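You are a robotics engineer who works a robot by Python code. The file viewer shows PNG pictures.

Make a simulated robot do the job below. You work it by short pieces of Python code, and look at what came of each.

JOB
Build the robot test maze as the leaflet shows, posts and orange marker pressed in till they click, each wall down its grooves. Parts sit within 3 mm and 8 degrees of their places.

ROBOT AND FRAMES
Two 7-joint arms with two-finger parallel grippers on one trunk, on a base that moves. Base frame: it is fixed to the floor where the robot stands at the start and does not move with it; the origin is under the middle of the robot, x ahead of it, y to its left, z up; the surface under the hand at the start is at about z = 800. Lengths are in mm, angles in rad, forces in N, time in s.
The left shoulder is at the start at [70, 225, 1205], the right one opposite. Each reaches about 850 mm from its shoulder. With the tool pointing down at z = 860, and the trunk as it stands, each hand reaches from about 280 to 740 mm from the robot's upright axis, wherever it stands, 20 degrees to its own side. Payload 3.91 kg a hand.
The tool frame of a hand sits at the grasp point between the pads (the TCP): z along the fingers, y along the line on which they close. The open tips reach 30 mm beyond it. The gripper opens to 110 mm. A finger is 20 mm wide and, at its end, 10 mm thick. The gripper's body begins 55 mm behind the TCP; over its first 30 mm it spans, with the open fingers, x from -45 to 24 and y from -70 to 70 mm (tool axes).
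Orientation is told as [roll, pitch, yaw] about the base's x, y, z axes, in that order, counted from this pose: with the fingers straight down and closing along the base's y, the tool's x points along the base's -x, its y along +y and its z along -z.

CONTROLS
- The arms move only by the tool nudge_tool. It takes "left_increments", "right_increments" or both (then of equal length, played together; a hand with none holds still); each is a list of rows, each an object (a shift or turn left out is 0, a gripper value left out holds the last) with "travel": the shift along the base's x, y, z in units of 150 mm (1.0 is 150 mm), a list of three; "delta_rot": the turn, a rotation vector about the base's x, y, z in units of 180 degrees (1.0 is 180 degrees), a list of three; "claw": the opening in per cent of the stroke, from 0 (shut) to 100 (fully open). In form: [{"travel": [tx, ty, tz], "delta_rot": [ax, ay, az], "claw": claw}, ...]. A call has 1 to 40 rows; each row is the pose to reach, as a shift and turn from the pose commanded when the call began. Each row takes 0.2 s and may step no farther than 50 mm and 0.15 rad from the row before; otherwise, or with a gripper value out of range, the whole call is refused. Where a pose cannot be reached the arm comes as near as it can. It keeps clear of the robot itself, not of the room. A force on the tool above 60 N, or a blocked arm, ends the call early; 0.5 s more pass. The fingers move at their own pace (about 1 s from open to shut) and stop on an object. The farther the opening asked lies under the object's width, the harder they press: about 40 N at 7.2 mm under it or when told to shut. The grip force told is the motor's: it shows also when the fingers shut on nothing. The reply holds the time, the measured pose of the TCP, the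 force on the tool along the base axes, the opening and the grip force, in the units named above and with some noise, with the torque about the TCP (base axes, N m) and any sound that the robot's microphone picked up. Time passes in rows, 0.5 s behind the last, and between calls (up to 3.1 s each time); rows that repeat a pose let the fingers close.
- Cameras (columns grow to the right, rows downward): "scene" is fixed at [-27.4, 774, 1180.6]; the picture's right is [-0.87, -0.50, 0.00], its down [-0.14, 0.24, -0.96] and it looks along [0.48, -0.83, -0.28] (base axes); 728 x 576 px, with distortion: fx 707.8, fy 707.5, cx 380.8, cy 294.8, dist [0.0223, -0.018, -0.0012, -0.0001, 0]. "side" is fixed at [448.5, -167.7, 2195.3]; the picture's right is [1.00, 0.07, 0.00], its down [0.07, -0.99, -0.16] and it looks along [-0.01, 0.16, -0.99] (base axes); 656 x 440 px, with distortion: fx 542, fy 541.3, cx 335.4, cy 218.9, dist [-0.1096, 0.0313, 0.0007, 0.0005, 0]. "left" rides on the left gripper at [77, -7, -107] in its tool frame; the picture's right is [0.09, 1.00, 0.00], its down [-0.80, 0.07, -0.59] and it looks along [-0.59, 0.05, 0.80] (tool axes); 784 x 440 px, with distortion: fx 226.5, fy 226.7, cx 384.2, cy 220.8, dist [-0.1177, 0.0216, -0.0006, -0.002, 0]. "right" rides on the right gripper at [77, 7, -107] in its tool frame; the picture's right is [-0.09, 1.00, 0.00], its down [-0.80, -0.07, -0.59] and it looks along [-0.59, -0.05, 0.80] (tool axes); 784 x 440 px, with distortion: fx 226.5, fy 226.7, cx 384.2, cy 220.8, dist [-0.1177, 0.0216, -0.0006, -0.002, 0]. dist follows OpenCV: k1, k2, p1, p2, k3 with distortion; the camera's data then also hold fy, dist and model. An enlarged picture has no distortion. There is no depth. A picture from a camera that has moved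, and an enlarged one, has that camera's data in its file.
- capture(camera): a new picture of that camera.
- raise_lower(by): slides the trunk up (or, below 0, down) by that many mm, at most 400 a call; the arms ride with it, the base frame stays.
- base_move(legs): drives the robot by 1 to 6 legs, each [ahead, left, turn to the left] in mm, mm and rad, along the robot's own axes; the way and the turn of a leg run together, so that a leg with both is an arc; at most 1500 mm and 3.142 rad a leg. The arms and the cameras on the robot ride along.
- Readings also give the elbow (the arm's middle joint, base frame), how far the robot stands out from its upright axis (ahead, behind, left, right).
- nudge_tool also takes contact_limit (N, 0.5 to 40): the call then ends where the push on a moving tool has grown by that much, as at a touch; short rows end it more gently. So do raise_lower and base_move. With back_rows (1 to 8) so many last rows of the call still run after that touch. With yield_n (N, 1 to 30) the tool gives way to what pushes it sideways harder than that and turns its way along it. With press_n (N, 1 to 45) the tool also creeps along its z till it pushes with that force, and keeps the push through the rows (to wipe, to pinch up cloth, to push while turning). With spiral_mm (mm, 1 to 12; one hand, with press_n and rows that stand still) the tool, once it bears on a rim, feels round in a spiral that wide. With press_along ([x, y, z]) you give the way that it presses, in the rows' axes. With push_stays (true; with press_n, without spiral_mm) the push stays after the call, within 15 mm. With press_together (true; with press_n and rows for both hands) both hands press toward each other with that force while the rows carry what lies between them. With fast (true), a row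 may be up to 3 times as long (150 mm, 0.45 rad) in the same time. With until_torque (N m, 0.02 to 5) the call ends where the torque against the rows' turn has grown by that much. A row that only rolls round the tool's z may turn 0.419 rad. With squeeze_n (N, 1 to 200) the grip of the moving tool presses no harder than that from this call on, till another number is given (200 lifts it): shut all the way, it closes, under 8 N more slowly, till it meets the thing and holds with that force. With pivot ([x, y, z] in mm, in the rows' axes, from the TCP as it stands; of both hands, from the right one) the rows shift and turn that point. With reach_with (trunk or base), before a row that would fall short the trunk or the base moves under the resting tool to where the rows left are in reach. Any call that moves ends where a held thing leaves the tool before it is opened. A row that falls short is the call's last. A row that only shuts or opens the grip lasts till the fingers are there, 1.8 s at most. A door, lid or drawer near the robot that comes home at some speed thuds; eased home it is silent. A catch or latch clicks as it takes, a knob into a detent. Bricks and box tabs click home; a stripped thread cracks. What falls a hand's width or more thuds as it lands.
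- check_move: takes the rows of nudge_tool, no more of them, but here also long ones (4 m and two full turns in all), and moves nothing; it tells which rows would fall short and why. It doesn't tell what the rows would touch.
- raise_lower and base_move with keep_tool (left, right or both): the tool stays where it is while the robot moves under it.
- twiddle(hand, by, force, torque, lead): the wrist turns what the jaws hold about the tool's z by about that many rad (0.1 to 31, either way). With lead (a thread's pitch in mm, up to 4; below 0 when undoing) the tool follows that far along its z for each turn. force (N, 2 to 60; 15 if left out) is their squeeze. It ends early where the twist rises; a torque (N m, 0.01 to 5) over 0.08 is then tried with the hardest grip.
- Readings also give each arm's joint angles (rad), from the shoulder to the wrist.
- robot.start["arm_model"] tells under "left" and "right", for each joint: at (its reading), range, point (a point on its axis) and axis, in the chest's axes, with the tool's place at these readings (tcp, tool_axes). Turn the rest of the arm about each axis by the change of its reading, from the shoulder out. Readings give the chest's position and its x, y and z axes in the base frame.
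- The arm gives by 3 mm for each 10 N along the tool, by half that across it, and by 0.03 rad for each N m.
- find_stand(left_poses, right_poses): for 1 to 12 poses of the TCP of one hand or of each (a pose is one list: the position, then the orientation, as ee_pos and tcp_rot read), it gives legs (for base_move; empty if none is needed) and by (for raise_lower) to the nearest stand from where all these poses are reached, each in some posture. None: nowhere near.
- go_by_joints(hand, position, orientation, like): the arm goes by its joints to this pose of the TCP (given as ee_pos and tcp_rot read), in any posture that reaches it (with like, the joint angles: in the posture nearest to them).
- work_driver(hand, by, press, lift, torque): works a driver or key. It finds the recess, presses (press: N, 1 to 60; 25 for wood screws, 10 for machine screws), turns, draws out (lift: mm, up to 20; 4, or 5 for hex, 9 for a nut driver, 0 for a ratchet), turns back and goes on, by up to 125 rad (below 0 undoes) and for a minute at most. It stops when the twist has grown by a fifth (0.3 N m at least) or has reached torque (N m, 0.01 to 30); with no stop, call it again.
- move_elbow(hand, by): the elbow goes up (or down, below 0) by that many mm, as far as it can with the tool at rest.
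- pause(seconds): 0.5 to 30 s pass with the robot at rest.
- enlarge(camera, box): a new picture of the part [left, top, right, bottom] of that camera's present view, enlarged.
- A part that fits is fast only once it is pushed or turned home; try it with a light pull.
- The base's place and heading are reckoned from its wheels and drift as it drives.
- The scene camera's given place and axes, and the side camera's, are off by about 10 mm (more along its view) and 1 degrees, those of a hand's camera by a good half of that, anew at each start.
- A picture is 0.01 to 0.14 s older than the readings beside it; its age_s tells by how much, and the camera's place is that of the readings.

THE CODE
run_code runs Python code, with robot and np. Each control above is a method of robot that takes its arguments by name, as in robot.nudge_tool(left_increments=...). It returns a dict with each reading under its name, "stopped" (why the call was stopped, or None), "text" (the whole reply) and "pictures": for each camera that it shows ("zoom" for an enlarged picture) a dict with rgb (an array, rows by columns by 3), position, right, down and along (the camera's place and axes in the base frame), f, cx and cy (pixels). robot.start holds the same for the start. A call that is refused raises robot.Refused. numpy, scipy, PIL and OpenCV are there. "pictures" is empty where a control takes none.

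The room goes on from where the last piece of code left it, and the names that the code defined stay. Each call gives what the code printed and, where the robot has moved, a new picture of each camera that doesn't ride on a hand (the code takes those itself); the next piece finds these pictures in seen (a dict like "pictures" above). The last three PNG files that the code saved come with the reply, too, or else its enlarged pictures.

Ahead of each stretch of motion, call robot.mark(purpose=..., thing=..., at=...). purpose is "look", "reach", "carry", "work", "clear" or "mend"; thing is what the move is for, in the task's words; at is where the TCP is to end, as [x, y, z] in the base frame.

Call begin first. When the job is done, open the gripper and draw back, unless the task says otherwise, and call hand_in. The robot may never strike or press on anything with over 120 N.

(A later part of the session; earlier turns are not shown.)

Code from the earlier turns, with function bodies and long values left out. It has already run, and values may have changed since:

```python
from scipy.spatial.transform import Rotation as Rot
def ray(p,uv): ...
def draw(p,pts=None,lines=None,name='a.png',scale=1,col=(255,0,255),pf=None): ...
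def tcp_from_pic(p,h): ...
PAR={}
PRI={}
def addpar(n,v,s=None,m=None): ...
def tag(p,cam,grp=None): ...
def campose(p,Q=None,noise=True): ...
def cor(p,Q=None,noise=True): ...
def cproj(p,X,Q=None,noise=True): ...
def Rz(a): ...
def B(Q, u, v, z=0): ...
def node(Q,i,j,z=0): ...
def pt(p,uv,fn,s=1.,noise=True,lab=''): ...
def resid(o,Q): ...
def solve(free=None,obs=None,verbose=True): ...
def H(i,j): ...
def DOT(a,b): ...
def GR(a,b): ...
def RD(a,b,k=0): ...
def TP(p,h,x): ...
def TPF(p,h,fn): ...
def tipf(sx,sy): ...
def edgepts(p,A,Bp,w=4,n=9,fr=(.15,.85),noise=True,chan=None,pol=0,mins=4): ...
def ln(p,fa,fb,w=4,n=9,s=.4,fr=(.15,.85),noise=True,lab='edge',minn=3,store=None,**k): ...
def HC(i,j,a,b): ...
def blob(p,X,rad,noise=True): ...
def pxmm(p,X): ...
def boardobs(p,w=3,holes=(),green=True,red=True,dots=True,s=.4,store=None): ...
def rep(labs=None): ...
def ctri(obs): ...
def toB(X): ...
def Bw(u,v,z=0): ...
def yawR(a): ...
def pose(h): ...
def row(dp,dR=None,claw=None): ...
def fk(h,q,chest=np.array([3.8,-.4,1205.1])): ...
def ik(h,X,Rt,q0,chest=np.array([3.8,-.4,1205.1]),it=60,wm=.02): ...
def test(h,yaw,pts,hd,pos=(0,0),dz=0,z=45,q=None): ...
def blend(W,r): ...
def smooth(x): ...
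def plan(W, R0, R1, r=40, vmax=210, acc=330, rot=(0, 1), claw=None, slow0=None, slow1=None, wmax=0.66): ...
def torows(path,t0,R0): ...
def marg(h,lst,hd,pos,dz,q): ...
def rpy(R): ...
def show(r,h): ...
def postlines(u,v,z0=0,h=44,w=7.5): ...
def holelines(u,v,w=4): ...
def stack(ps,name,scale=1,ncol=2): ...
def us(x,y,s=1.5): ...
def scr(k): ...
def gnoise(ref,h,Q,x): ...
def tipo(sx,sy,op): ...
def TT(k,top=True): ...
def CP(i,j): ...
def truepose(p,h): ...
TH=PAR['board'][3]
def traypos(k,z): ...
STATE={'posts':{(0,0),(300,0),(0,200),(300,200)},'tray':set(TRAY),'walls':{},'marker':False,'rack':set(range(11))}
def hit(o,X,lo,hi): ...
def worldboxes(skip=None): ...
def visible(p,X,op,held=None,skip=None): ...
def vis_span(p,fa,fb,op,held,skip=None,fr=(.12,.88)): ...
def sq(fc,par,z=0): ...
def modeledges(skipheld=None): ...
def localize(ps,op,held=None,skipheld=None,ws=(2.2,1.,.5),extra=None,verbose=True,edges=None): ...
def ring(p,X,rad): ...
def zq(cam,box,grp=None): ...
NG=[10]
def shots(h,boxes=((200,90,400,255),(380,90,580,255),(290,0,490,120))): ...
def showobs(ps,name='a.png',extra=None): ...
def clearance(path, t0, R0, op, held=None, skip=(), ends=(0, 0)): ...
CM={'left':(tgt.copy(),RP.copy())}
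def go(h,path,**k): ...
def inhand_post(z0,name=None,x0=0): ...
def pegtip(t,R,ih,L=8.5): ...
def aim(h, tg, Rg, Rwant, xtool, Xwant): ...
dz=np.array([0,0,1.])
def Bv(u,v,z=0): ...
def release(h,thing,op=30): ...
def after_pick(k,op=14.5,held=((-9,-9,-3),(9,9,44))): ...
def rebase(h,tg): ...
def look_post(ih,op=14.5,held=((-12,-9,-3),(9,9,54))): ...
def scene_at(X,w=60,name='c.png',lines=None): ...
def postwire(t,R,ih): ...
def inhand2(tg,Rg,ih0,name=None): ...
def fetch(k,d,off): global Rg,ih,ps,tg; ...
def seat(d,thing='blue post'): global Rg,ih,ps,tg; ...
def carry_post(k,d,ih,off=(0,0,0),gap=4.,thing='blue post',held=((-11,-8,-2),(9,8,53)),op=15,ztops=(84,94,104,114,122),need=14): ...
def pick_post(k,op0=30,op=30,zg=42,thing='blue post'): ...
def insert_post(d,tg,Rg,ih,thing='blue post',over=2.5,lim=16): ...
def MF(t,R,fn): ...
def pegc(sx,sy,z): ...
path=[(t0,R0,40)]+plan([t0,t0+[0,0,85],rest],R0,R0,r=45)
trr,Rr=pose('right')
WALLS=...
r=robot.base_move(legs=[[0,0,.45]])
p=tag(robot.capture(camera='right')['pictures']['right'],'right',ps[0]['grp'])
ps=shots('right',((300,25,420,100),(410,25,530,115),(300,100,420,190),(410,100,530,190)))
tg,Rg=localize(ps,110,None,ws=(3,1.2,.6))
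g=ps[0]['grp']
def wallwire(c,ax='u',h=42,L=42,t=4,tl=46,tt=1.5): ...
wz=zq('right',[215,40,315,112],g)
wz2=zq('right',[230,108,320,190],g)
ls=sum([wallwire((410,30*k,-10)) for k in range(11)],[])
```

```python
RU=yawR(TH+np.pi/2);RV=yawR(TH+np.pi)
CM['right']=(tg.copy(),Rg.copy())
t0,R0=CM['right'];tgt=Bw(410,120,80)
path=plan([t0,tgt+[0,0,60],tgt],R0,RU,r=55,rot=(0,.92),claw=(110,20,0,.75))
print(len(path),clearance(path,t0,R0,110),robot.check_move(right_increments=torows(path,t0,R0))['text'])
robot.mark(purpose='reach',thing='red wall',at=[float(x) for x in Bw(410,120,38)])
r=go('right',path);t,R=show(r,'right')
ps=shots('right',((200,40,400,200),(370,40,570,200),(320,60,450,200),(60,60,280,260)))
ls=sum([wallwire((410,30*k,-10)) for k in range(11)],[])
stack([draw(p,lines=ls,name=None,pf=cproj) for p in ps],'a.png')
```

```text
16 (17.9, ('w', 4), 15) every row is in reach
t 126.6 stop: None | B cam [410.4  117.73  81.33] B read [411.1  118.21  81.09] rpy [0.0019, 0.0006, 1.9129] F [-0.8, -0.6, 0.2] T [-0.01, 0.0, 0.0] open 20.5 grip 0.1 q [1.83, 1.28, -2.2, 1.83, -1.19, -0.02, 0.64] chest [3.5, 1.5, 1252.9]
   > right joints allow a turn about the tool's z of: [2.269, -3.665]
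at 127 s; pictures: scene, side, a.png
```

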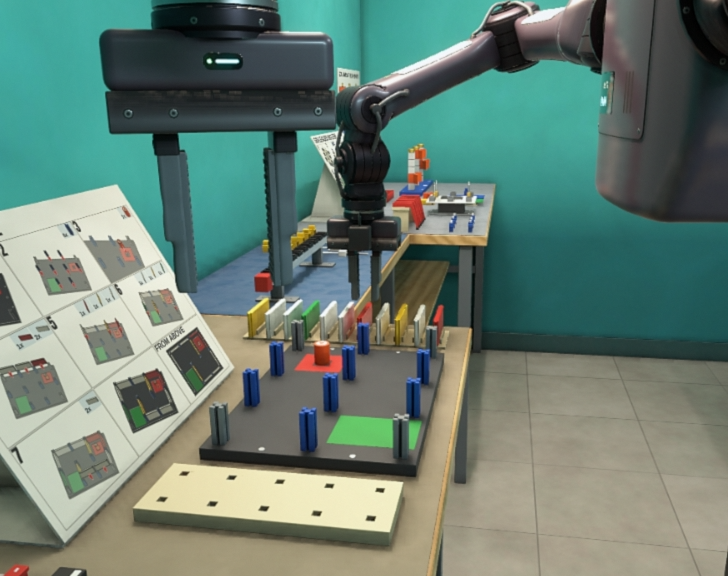

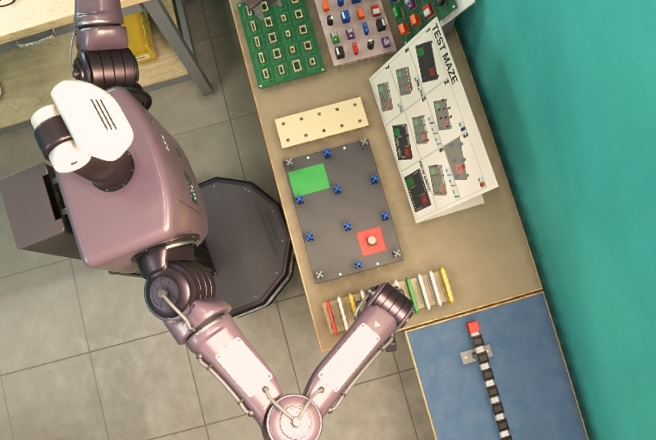

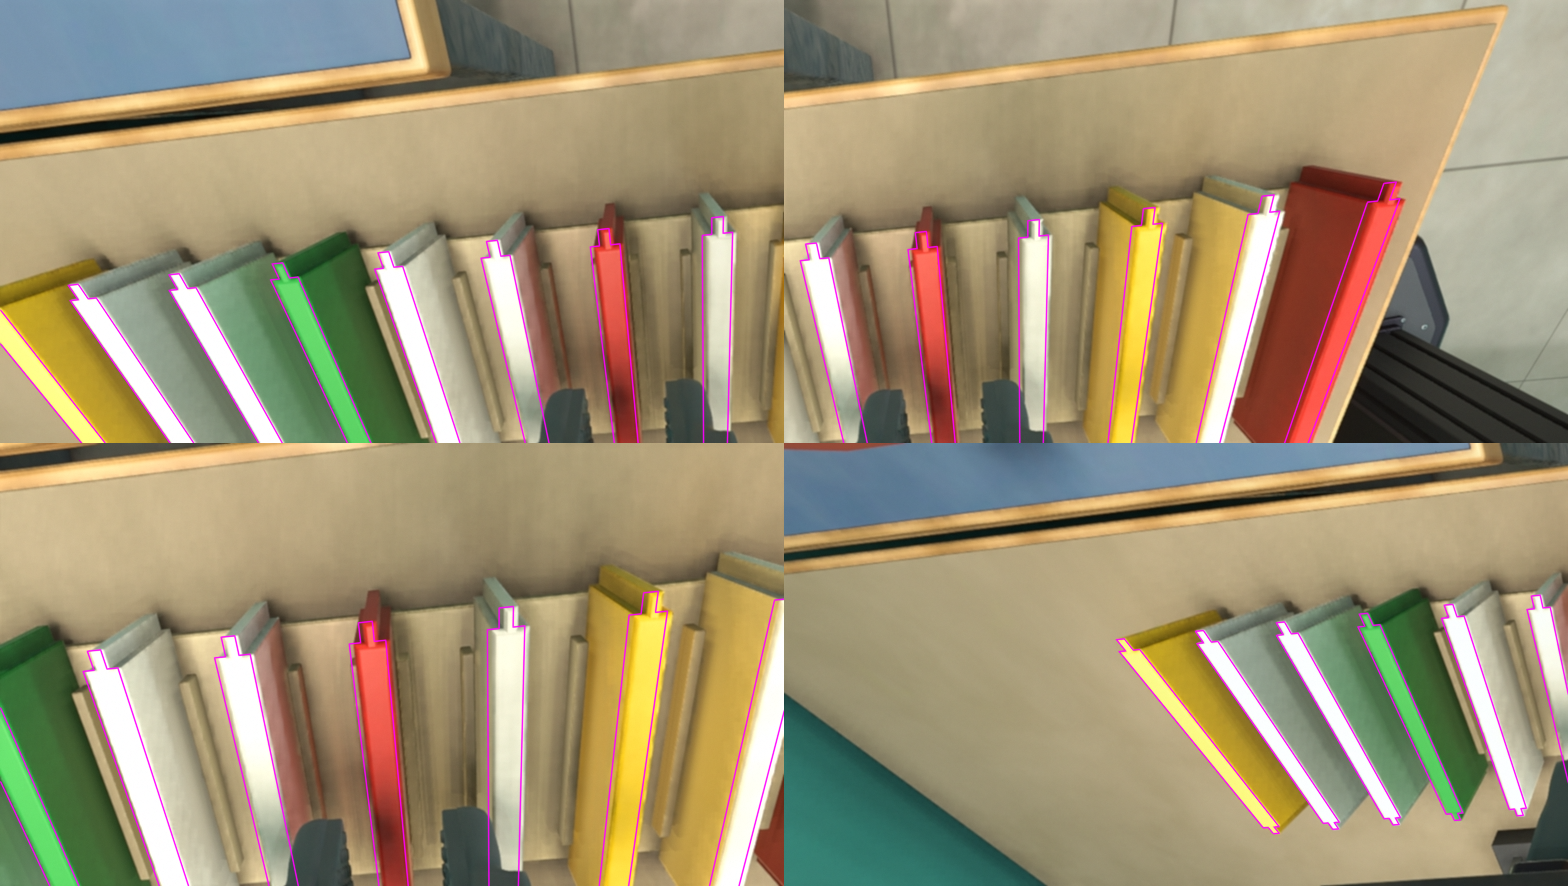

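```python
def CF(X): X=np.array(X);return lambda Q:X
def wallE(c,ax,z,skip,sm=1.5,ends=True):
    P=lambda a,b,zz=0:CF(Bw(c[0]+(a if ax=='u' else b),c[1]+(b if ax=='u' else a),z+zz))
    E=[(P(-40,s*3.9),P(40,s*3.9),'wall',skip,sm) for s in(-1,1)]
    if ends: E+=[(P(s*46,-1.5),P(s*46,1.5),'wend',skip,sm*1.5) for s in(-1,1)]
    return E
def rackedges(skipheld=None):
    E=[]
    for k in STATE['rack']:
        if k!=skipheld: E+=wallE((410.1,30*k-.1),'u',32.1,('w',k))
    return E
tg,Rg=localize(ps,20.5,None,ws=(2,1,.6),edges=rackedges);showobs(ps,'a.png')
print('cmd-true',toB(CM['right'][0])-toB(tg))
```

```text
loc 82 of 82 rms 0.64 g [ 0.62  0.12 -0.89] [0.0016, -0.0015, 0.0009] true B [410.39 118.49  80.53] rpy [-0.0, -0.0004, 1.9137]
cmd-true [-0.39  1.51 -0.53]
at 127 s; pictures: a.png
```

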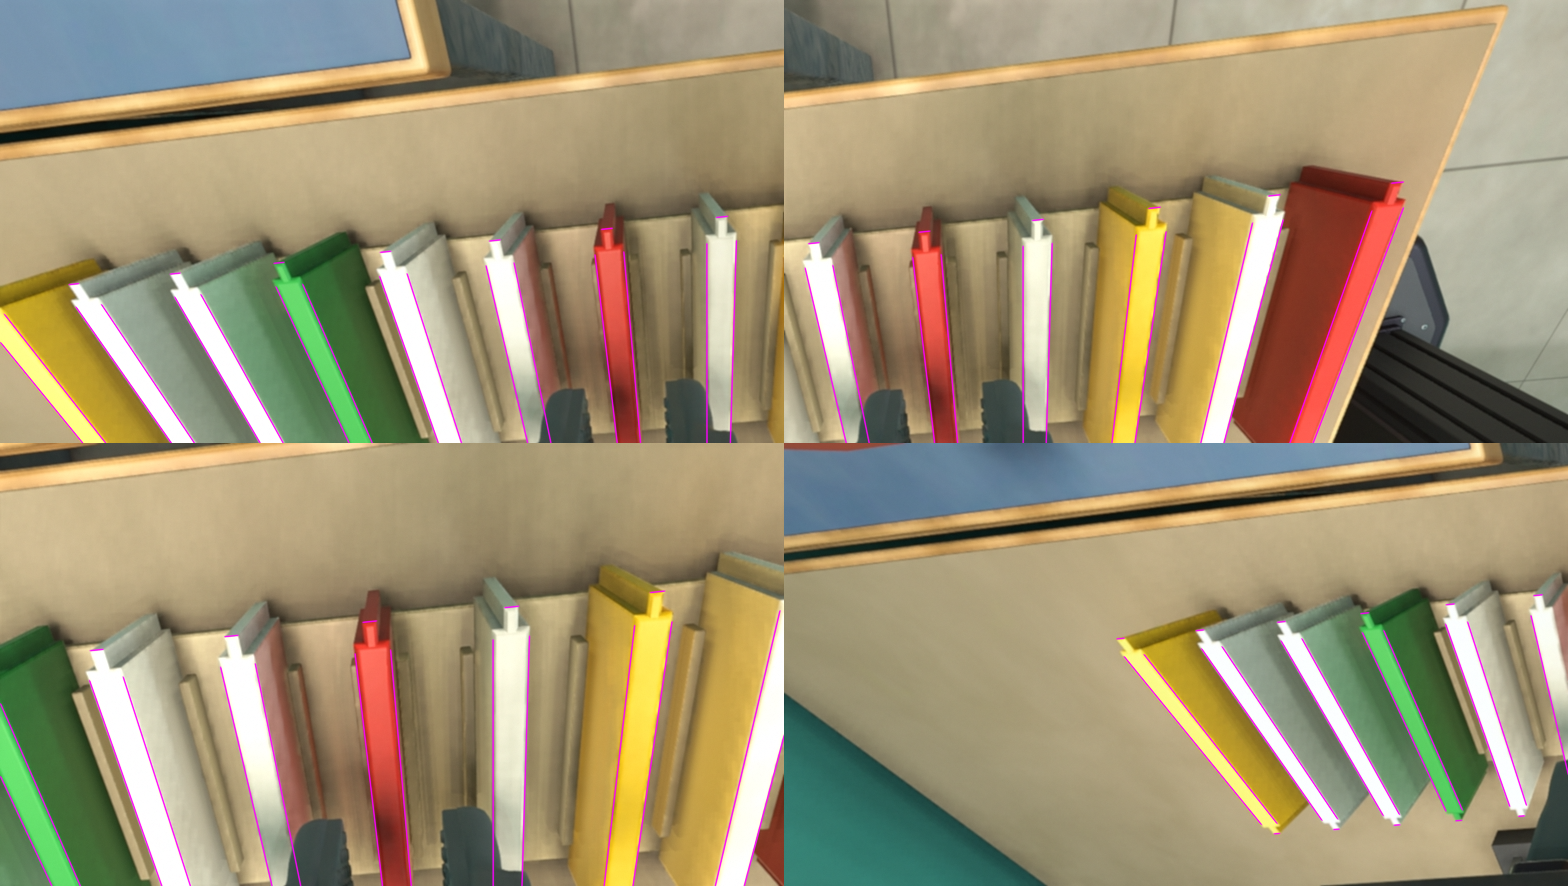

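```python
rebase('right',tg);t0,R0=CM['right'];tgt=Bw(410,119.9,38)
path=plan([t0,tgt+[0,0,28],tgt],R0,RU,r=8,vmax=110,acc=250);print(clearance(path,t0,R0,20));path+=[(tgt,RU,0)]
r=go('right',path);show(r,'right')
BXR=((200,30,400,200),(370,30,570,200),(60,40,280,260),(500,30,720,250))
HW=((-48,-5.5,4),(48,5.5,50))
ps=shots('right',BXR);tg,Rg=localize(ps,8,HW,4,ws=(2,1,.6),edges=rackedges);print('cmd-true',toB(CM['right'][0])-toB(tg))
p=zq('right',[340,85,430,175],ps[0]['grp']);p2=zq('right',[335,150,440,255],ps[0]['grp']);stack([p,p2],'a.png')
print('wall bottom centre in tool',Rg.T@(Bw(410.1,119.9,-10)-tg))
```

```text
(2.0, ('w', 3), 4)
t 128.6 stop: None | B cam [408.7  120.36  38.44] B read [406.95 120.54  39.59] rpy [0.0036, 0.0003, 1.9117] F [-1.2, -1.6, -0.5] T [-0.01, 0.05, 0.04] open 6.9 grip 40.6 q [1.7, 1.22, -2.18, 1.76, -1.08, -0.05, 0.62] chest [3.8, 1.0, 1251.3]
   > right joints allow a turn about the tool's z of: [2.443, -3.665]
loc 58 of 58 rms 0.86 g [0.65 0.25 0.17] [0.0025, -0.0, 0.0008] true B [408.43 121.09  38.8 ] rpy [0.0027, -0.0021, 1.9125]
cmd-true [ 1.57 -1.19 -0.8 ]
wall bottom centre in tool [ 1.77  1.05 48.8 ]
at 129 s; pictures: scene, side, a.png
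```

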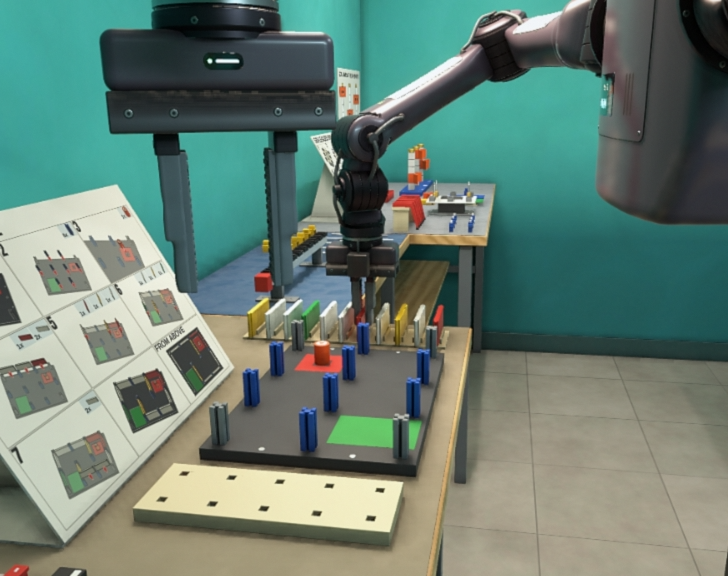

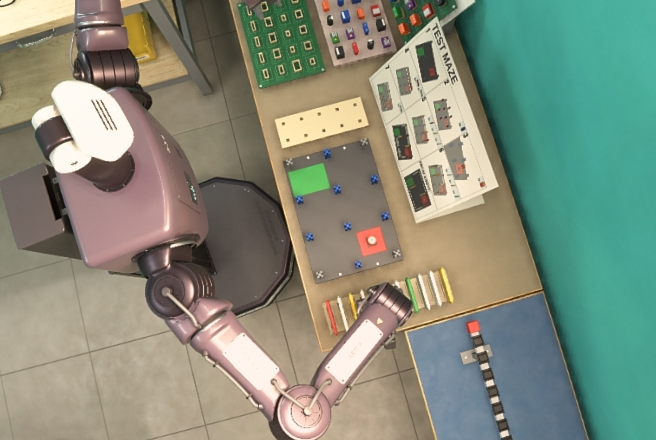

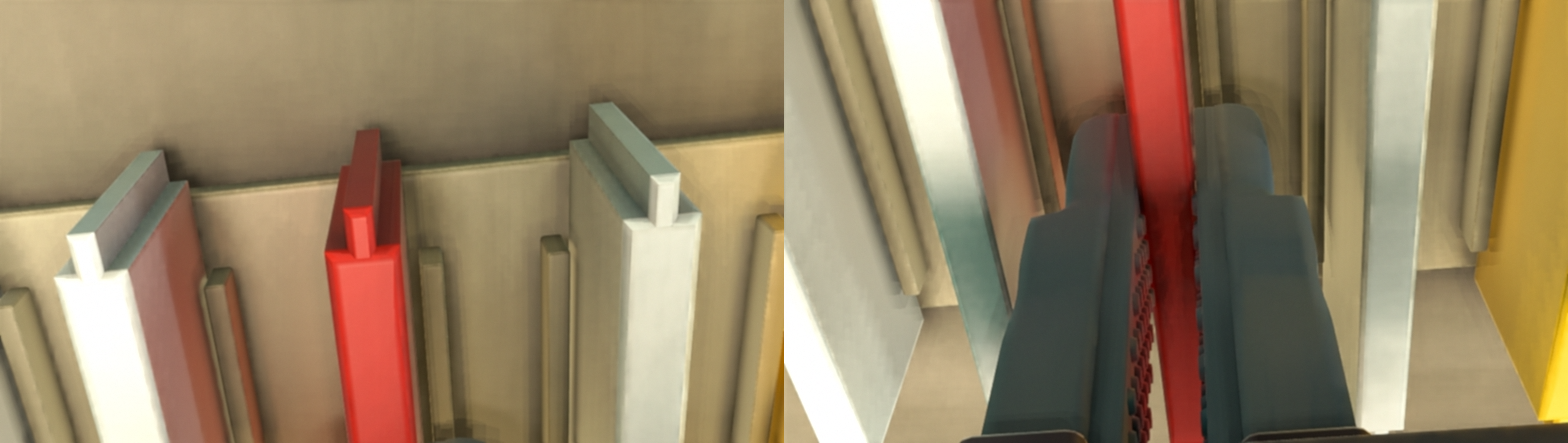

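```python
def inhand_wall(x0,z0,pit0=0,name=None,zs=.4,ws=(9,5,3)):
    NG[0]+=1;p=zq('right',[335,85,440,175],'R%d'%NG[0]);t,Rt=tcp_from_pic(p,'right')
    addpar('iw',[x0,0,z0,0,pit0,0],[2,.4,zs,.006,.03,.008])
    def F(x,y,z):
        def f(Q):
            a=Q['iw'];return t+Rt@(a[:3]+Rot.from_rotvec(a[3:]).as_matrix()@np.array([x,y,-z]))
        return f
    T=3.85;L=41.7;h=42
    E=[(F(46,-1.3,0),F(46,1.3,0),.5,'bot'),(F(18,T,h-.4),F(40,T,h-.4),1,'side'),(F(18,-T,h-.4),F(40,-T,h-.4),1,'side')]
    E2=[(F(45.8,-1.2,h-.2),F(45.8,1.2,h-.2),1.,'top'),(F(L,2,0),F(L,T,0),1,'bsh'),(F(L-.2,2,h-.2),F(L-.2,3.6,h-.2),1.5,'tsh'),(F(L-.2,-2,h-.2),F(L-.2,-3.6,h-.2),1.5,'tsh'),(F(46,-1.45,1),F(46,-1.45,14),1.2,'vert'),(F(46,1.45,1),F(46,1.45,14),1.2,'vert')]
    for w,EE in zip(ws,(E,E+E2,E+E2)):
        ob=[]
        for a,b,s,lab in EE: ln(p,a,b,w+(3 if lab=='top' and w==ws[1] else 0),5,s,(.2,.8),False,lab=lab,store=ob,mins=2)
        solve(['iw'],ob,False)
    a=PAR['iw'].copy();print('wall in hand',a[:3],np.round(a[3:],4).tolist(),' '.join('%s %.1f'%(o['lab'],(resid(o,PAR)*o['s']).mean()) for o in ob))
    if name: draw(p,lines=[o['fn'](PAR) for o in ob],name=name,scale=1.5,pf=lambda p,X:cproj(p,X,None,False))
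    return a,p
iw,pw0=inhand_wall(1.77,48.8,name='a.png')
```

```text
wall in hand [ 1.46  0.13 48.69] [-0.0029, 0.0371, 0.0003] bot 0.3 side 0.8 side -1.0 bsh -1.7 vert 1.0 vert -1.6
at 129 s; pictures: a.png
```

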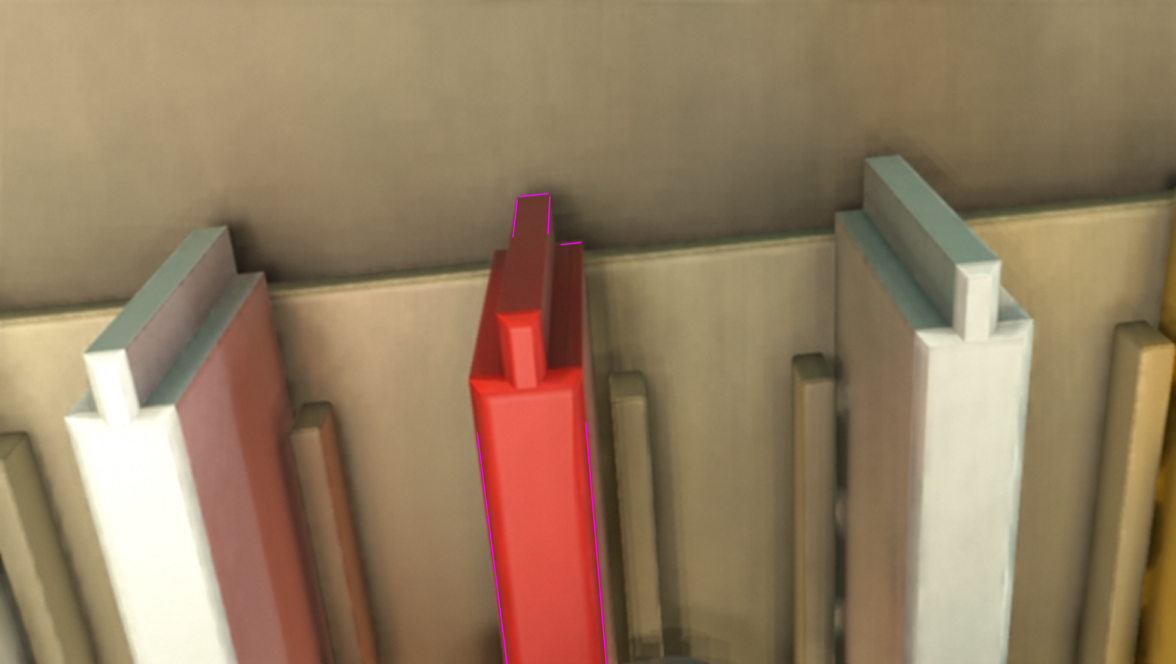

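```python
t,Rt=tcp_from_pic(pw0,'right');Rc,c=campose(pw0,None,False)
def tool_on_z(p,uv,z):
    t,Rt=tcp_from_pic(p,p['cam']);Rc,c=campose(p,None,False);o=Rt.T@(c-t);d=Rt.T@Rc@ray(p,uv)[0];return o+d*(z-o[2])/d[2]
for nm,uv,z in(('tb',(517,196),48.8),('tb',(549,194),48.8),('tt',(499,315),7.3),('tt',(540,312),7.3),('bt',(471,378),7.3),('bt',(583,368),7.3),('bb',(583,243),48.8),('bb',(495,251),48.8),('side',(503,662),7.3),('side',(607,662),7.3)): print(nm,tool_on_z(pw0,us(*uv),z))
print('tool tilt about y',(Rg.T@np.array([0,0,-1.])))
```

```text
tb [47.13 -1.4  48.8 ]
tb [47.02  1.48 48.8 ]
tt [47.1  -1.45  7.3 ]
tt [47.03  1.38  7.3 ]
bt [43.12 -3.9   7.3 ]
bt [43.06  3.99  7.3 ]
bb [42.69  4.18 48.8 ]
bb [42.77 -3.92 48.8 ]
side [21.43 -4.19  7.3 ]
side [20.68  3.95  7.3 ]
tool tilt about y [ 0. -0.  1.]
at 129 s; pictures: none, as the robot has not moved
```

```python
def inhand_wall(x0,z0,pit0=0,name=None,zs=.4):
    NG[0]+=1;p=zq('right',[335,85,440,175],'R%d'%NG[0]);t,Rt=tcp_from_pic(p,'right')
    def F(x,y,z):
        def f(Q):
            a=Q['iw'];return t+Rt@(a[:3]+Rot.from_rotvec(a[3:]).as_matrix()@np.array([x,y,-z]))
        return f
    T=4.02;L=41.6;h=42;tl=45.9
    E=[(F(tl,-1.3,0),F(tl,1.3,0),.5,'bot'),(F(18,T,h-.8),F(40,T,h-.8),1,'side'),(F(18,-T,h-.8),F(40,-T,h-.8),1,'side')]
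    Et=[(F(tl,-1.2,h-.5),F(tl,1.2,h-.5),.7,'top')]
    E2=[(F(L,2,0),F(L,T,0),1,'bsh'),(F(L,2,h-1.3),F(L,3.6,h-1.3),1.5,'tsh'),(F(L,-2,h-1.3),F(L,-3.6,h-1.3),1.5,'tsh'),(F(tl,-1.43,1),F(tl,-1.43,14),1.2,'vert'),(F(tl,1.43,1),F(tl,1.43,14),1.2,'vert')]
    addpar('iw',[x0,0,z0,0,pit0,0],[2,.4,zs,.006,.001,.008])
    for it,(w,EE) in enumerate(((10,E),(9,E+Et),(3.5,E+Et+E2))):
        ob=[]
        if it==1: PRI['iw'][1][4]=.02
        for a,b,s,lab in EE: ln(p,a,b,w,5,s,(.2,.8),False,lab=lab,store=ob,mins=2)
        if it==1 and not any(o['lab']=='top' for o in ob): PRI['iw'][1][4]=.002
        solve(['iw'],ob,False)
    a=PAR['iw'].copy();print('wall in hand',a[:3],np.round(a[3:],4).tolist(),' '.join('%s %.1f'%(o['lab'],(resid(o,PAR)*o['s']).mean()) for o in ob))
    if name: draw(p,lines=[o['fn'](PAR) for o in ob],name=name,scale=1.,pf=lambda p,X:cproj(p,X,None,False))
    return a,p,ob
iw,pw0,ob=inhand_wall(1.2,48.8)
def wall_pose(t,R,iw):
    Rw=R@Rot.from_rotvec(iw[3:]).as_matrix();c=t+R@iw[:3];return c,Rw
def carry_wall(k,d,ax,iw,thing,off=(0,0,0),gap=5,Rto=None):
    t0,R0=CM['right'];Rd=(RU if ax=='u' else RV) if Rto is None else Rto
    dest=Bw(*d,43.8+gap)-Rd@iw[:3]+Bv(*off);STATE['rack'].discard(k)
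    held=((iw[0]-46,-4,iw[2]-42),(iw[0]+46,4,iw[2]));hz=iw[2]
    for zb in(60,66,72,80):
        zt=Bw(0,0,zb+hz)[2]
        path=plan([t0,[*t0[:2],zt],[*dest[:2],zt],dest],R0,Rd,r=34,rot=(.2,.92),slow0=(10,60),slow1=(8,45))
        c=clearance(path[:-3],t0,R0,8,held);c2=clearance(path,t0,R0,8,held)
        if c[0]>7.4 and c2[0]>gap-2.2: break
    ck=robot.check_move(right_increments=torows(path,t0,R0))['text'];print('rows',len(path),'zb',zb,'clear',c,c2,ck)
    assert c[0]>5 and c2[0]>2 and ck.startswith('every')
    robot.mark(purpose='carry',thing=thing,at=[float(x) for x in Bw(*d,0)-Rd@iw[:3]])
    r=go('right',path);show(r,'right');assert r['stopped'] is None;return r
r=carry_wall(4,(250,200),'u',iw,'red wall',off=(0,0,0))
iw,pw1,ob=inhand_wall(iw[0],iw[2],iw[4],'b.png')
BXW=((200,30,400,200),(370,30,570,200),(330,60,440,175),(500,60,720,255),(60,60,280,260))
ps=shots('right',BXW);tg,Rg=localize(ps,8,HW);showobs(ps)
c,Rw=wall_pose(tg,Rg,iw);print('wall',toB(c),Rot.from_matrix(Rw@RU.T).as_rotvec().round(4).tolist(),'cmd-true',toB(CM['right'][0])-toB(tg))
```

```text
wall in hand [ 1.2   0.12 48.87] [-0.0047, -0.0007, -0.0006] bot 0.4 side -0.1 side -0.2 top -0.1 bsh -1.4 tsh -1.2 tsh -1.5 vert 0.7 vert -1.3
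rows 13 zb 80 clear (5.9, ('w', 3), 0) (4.3, (200, 200), 12) every row is in reach
t 132.3 stop: None | B cam [248.73 200.61  99.52] B read [248.16 200.65  98.79] rpy [0.0026, 0.0019, 1.9119] F [-0.1, -0.3, 0.0] T [0.02, 0.01, 0.02] open 6.8 grip 40.9 q [1.69, 0.74, -1.99, 1.58, -1.23, 0.08, 0.95] chest [4.5, 2.3, 1254.2]
   > right joints allow a turn about the tool's z of: [2.094, -4.189]
wall in hand [ 1.31  0.2  48.51] [0.0036, 0.0009, -0.003] bot 0.1 side 2.9 side -2.6 top 0.4 bsh -0.9 tsh -1.7 tsh -0.5 vert 1.6 vert -1.6
loc 54 of 54 rms 0.4 g [-0.49  0.44 -0.99] [0.0035, 0.0, 0.0008] true B [247.78 200.37  98.8 ] rpy [0.0015, -0.0014, 1.9127]
wall [249.03 200.09  50.28] [0.0012, -0.0019, 0.0011] cmd-true [ 1.01 -0.25 -1.13]
at 132 s; pictures: scene, side, b.png, a.png
```

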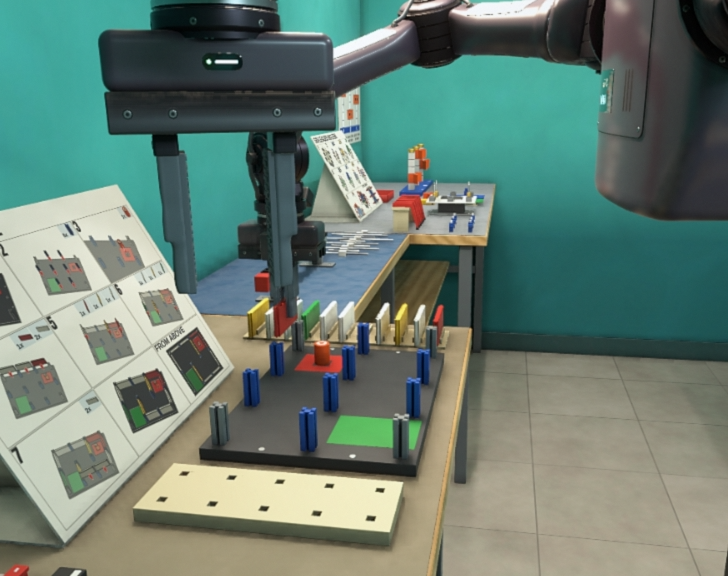

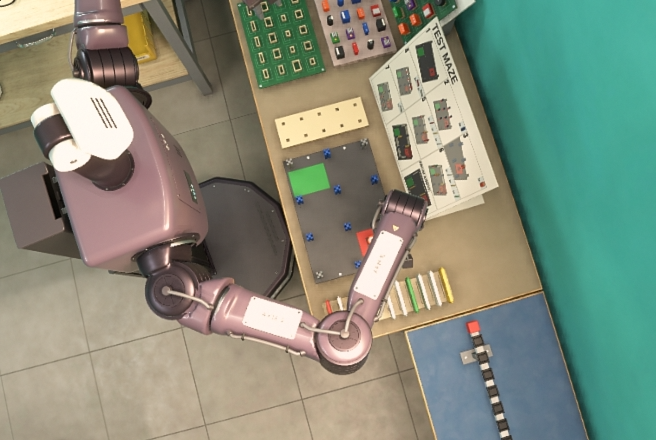

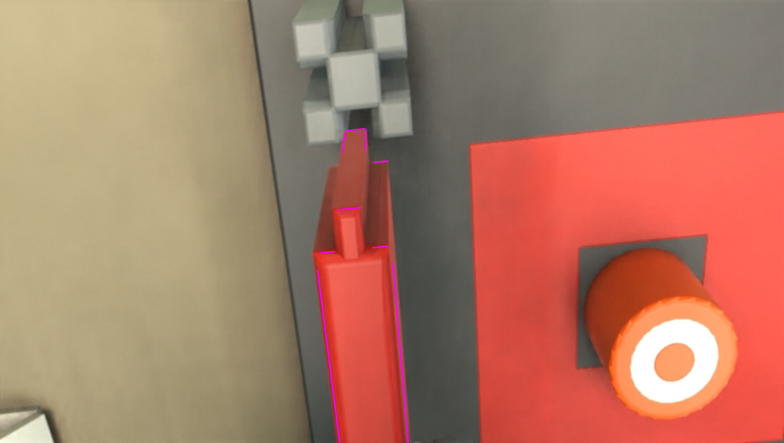

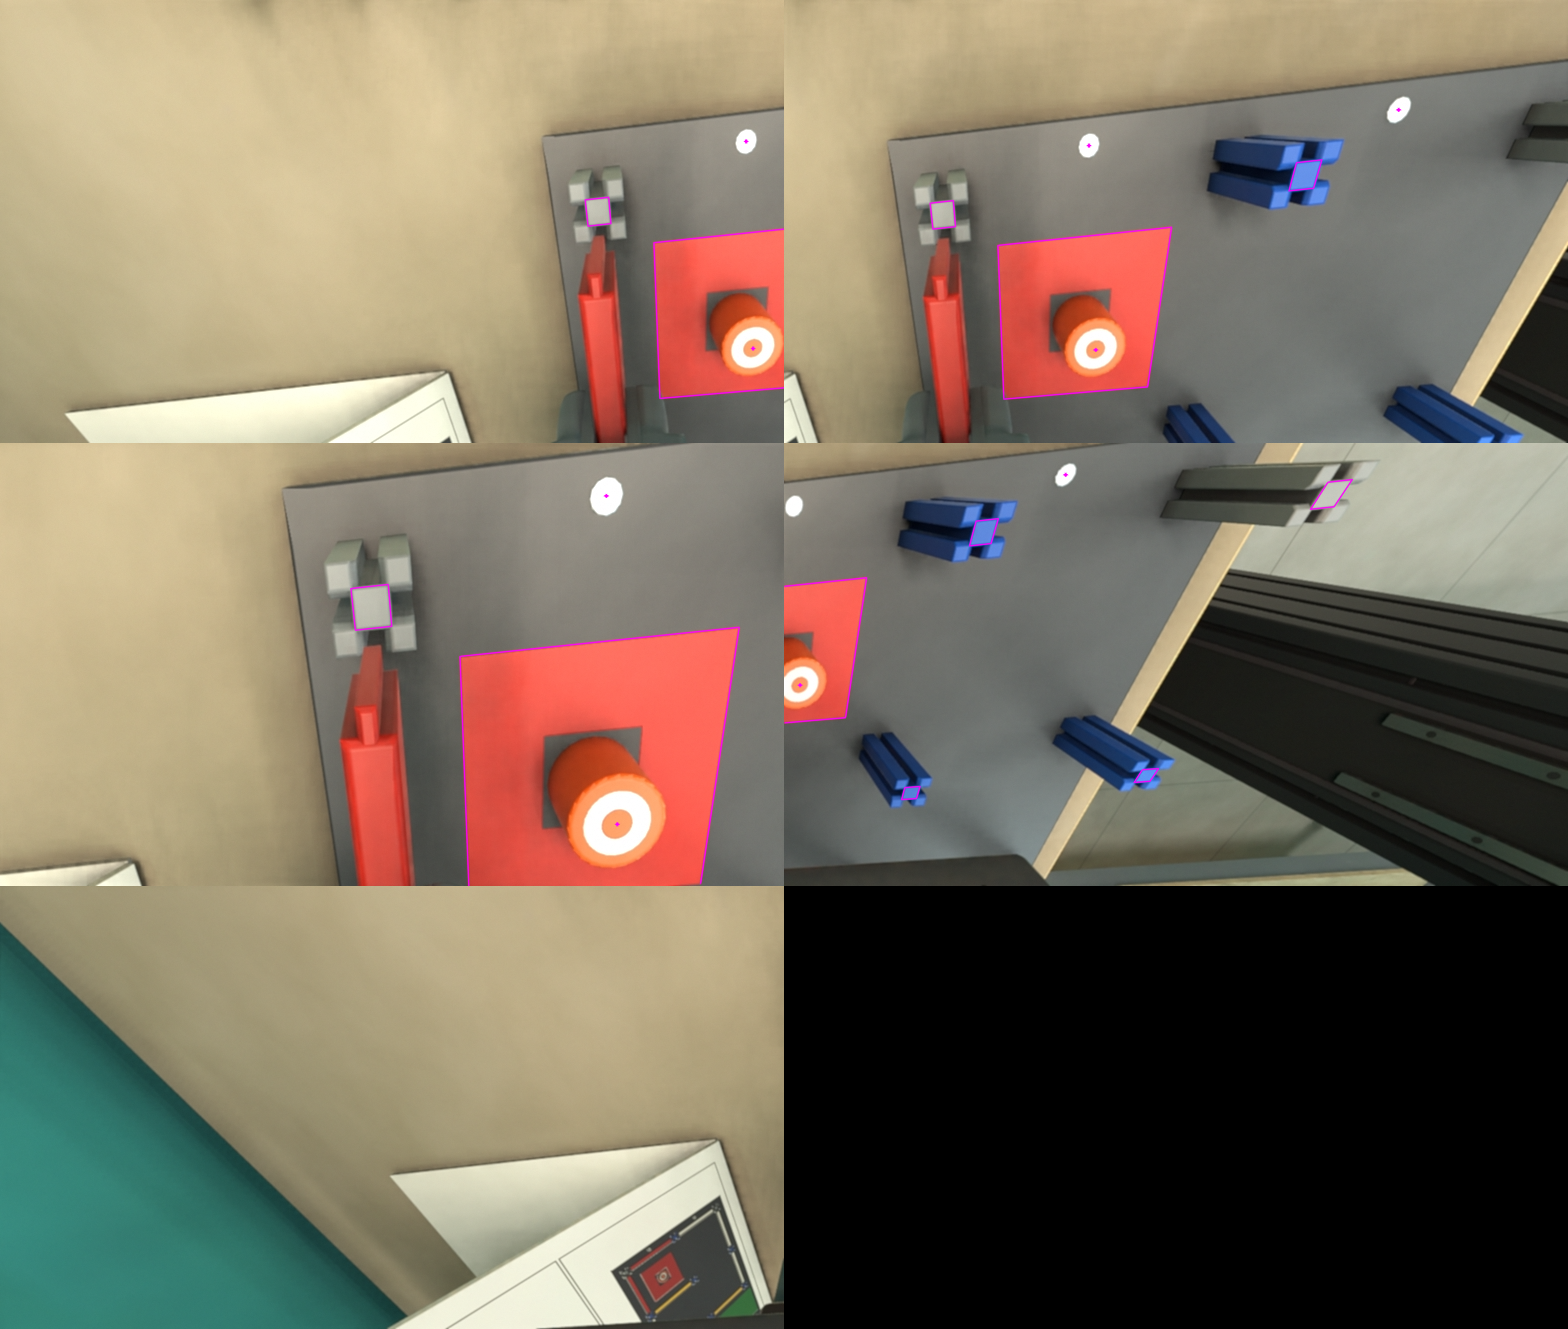

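```python
def insert_wall(d,ax,iw,tg,Rg,thing,lim=14,Rto=None,stop_at=None):
    Rd=(RU if ax=='u' else RV) if Rto is None else Rto
    c,Rw=wall_pose(tg,Rg,iw);e=Rot.from_matrix(Rd@Rw.T).as_rotvec();e=np.where(np.abs(e)>.003,e,0)
    Rwant=Rot.from_rotvec(e).as_matrix()@Rg
    t1,R1=aim('right',tg,Rg,Rwant,iw[:3],Bw(*d,0));z0=toB(c)[2]
    zs=[min(z0-1,(z0+45.5)/2),45.3,42.8,40,36,31,26,21,16,11,6,2.5,0,-1.8,-1.8]
    if z0<47: zs=[z0-.3]+zs[2:]
    robot.mark(purpose='carry',thing=thing,at=[float(x) for x in Bw(*d,0)-Rd@iw[:3]])
    r=go('right',[(t1+dz*z,R1,None) for z in zs],contact_limit=lim);show(r,'right');return r
def look_wall(iw,Rd,name=None):
    ps=shots('right',BXW);tg,Rg=localize(ps,8,HW)
    if name: showobs(ps[:4],name)
    c,Rw=wall_pose(tg,Rg,iw);print('wall',toB(c),Rot.from_matrix(Rw@Rd.T).as_rotvec().round(4).tolist(),'cmd-true',toB(CM['right'][0])-toB(tg));return tg,Rg,toB(c)
iw[3]=0;iw[5]=-.001;iw[2]=48.8;iw[0]=1.25;iw[1]=.15
r=insert_wall((250,200),'u',iw,tg,Rg,'red wall')
iw2,pw1,ob=inhand_wall(iw[0],iw[2],iw[4],'b.png');tg,Rg,c=look_wall(iw,RU)
p=scene_at(Bw(250,200,20),w=45,name='c.png')
```

```text
t 134.2 stop: stopped in row 7 (right hand): the force on the tool changed by as much as was asked; the commanded pose now lies on the row's line, as far along as the tool got | B cam [250.15 201.88  91.72] B read [249.58 202.26  91.79] rpy [-0.0024, 0.0115, 1.913] F [0.4, 0.8, 3.1] T [-0.04, -0.06, 0.01] open 6.8 grip 40.4 q [1.67, 0.74, -1.99, 1.57, -1.22, 0.06, 0.95] chest [4.4, 2.5, 1254.0]
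   > right joints allow a turn about the tool's z of: [2.094, -4.189]
   > heard: pop
   > stopped in row 7 (right hand): the force on the tool changed by as much as was asked; the commanded pose now lies on the row's line, as far along as the tool got
wall in hand [ 1.46  0.18 48.52] [0.004, 0.0206, -0.0017] bot 0.3 side 2.7 side -2.3 top -0.0 bsh -1.4 vert 1.7 vert -1.6
loc 52 of 52 rms 0.4 g [-0.61  0.05 -0.68] [0.0022, -0.0006, -0.0007] true B [249.7  201.52  91.2 ] rpy [-0.0037, 0.0096, 1.9123]
wall [251.42 201.55  42.42] [-0.0087, -0.007, -0.0013] cmd-true [  0.13  -1.54 -45.33]
at 134 s; pictures: scene, side, b.png, c.png
```

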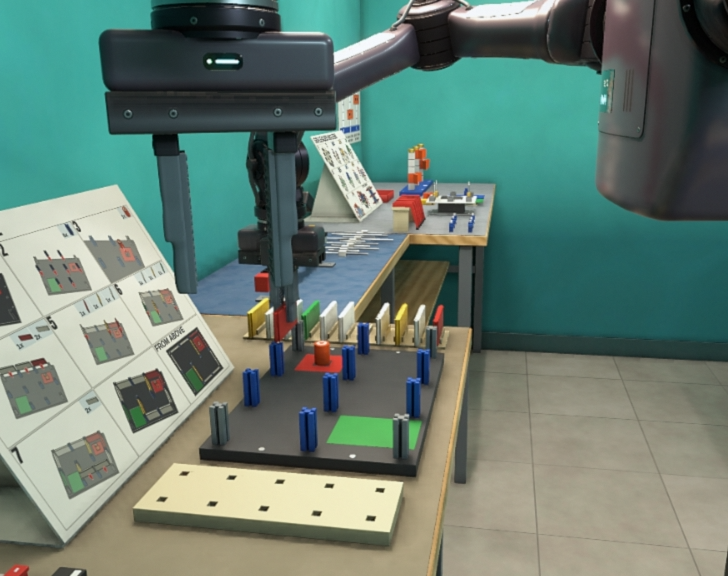

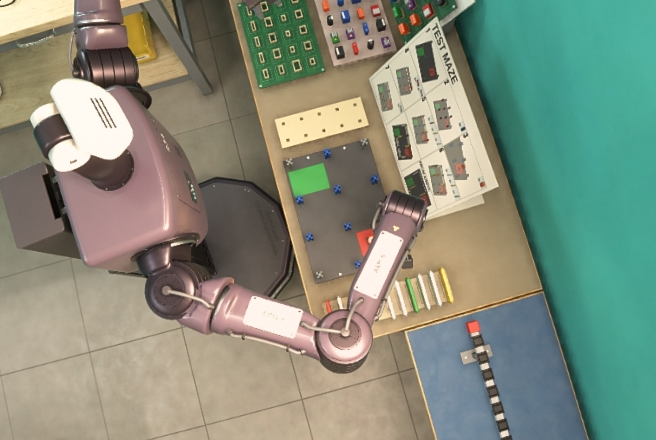

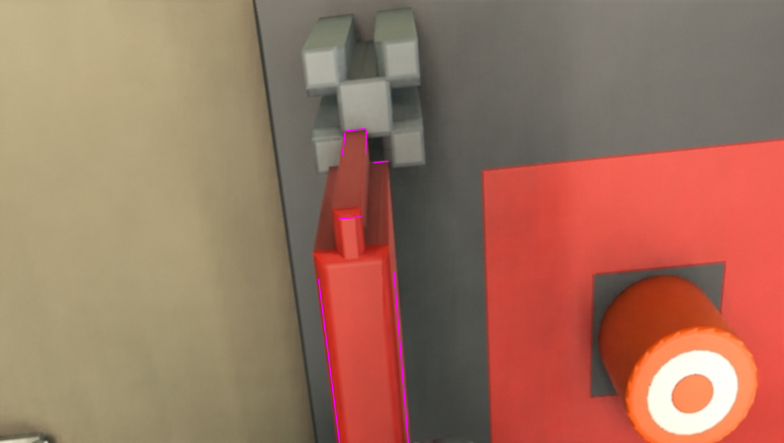

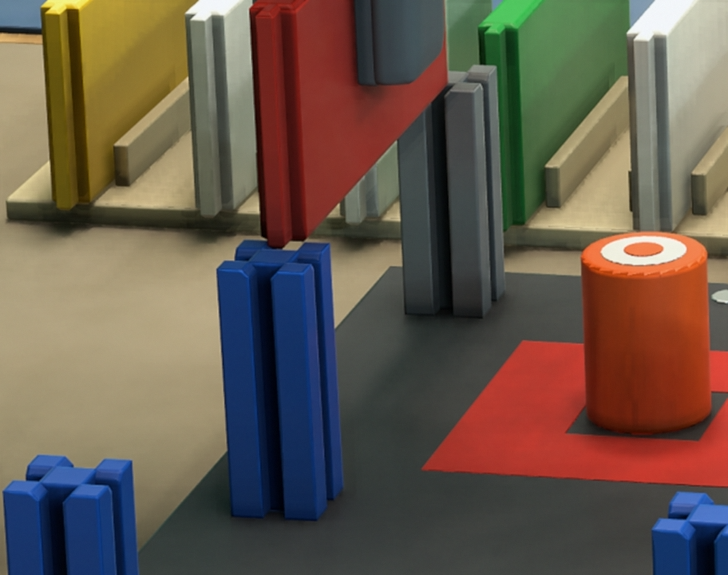

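```python
print(r['text'])
CM['right']=(np.array([*CM['right'][0][:2],tg[2]-1.9]),CM['right'][1])
def postwire2(u,v,w=7.5,h=42.8):
    return [[Bw(u+a,v+b,0),Bw(u+a,v+b,h)] for a,b in((-w,w),(-w,-w),(w,-w))]+[[Bw(u-w,v+w,0),Bw(u-w,v-w,0),Bw(u+w,v-w,0)]]
p=scene_at(Bw(200,200,22),w=28,name=None);a=draw(p,lines=postwire2(200,200),name=None,pf=cproj)
p2=scene_at(Bw(100,200,22),w=32,name=None);b=draw(p2,lines=postwire2(100,200),name=None,pf=cproj)
stack([a,b,p['rgb'],p2['rgb']],'a.png')
p3=scene_at(Bw(300,200,22),w=28,name=None);draw(p3,lines=postwire2(300,200),name='b.png',pf=cproj);
```

```text
time_s: 134.2
left_ee_pos: [236.8, 479.8, 1106.0]
left_tcp_rot: [-0.002, -0.001, -0.777]
left_wrist_force: [-0.3, 0.4, -0.6]
left_wrist_torque: [-0.02, 0.0, -0.04]
left_opening: 40.6
left_gripper_force: 0.0
left_joint angles: [2.567, 1.049, -2.402, 1.983, -1.473, 0.431, 1.1]
left_elbow: [-57.1, 504.6, 1380.2]
right_ee_pos: [566.0, 11.3, 905.3]
right_tcp_rot: [0.0, 0.012, 1.911]
right_wrist_force: [0.4, 0.8, 3.1]
right_wrist_torque: [-0.04, -0.06, 0.01]
right_opening: 6.8
right_gripper_force: 40.4
right_joint angles: [1.669, 0.735, -1.99, 1.569, -1.222, 0.061, 0.946]
right_elbow: [452.4, -235.7, 1268.1]
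right joints allow a turn about the tool's z of: [2.094, -4.189]
trunk travel left (down, up): [-750.0, 190.0]
robot x, y, heading: [-1.9, 2.8, 0.455]
stands out: [571.0, 265.0, 559.0, 490.0]
chest position: [4.4, 2.5, 1254.0]
chest axes: [[0.8986, 0.4387, -0.0039], [-0.4387, 0.8986, -0.0006], [0.0033, 0.0023, 1.0]]
heard: pop
stopped in row 7 (right hand): the force on the tool changed by as much as was asked; the commanded pose now lies on the row's line, as far along as the tool got
at 134 s; pictures: a.png, b.png
```

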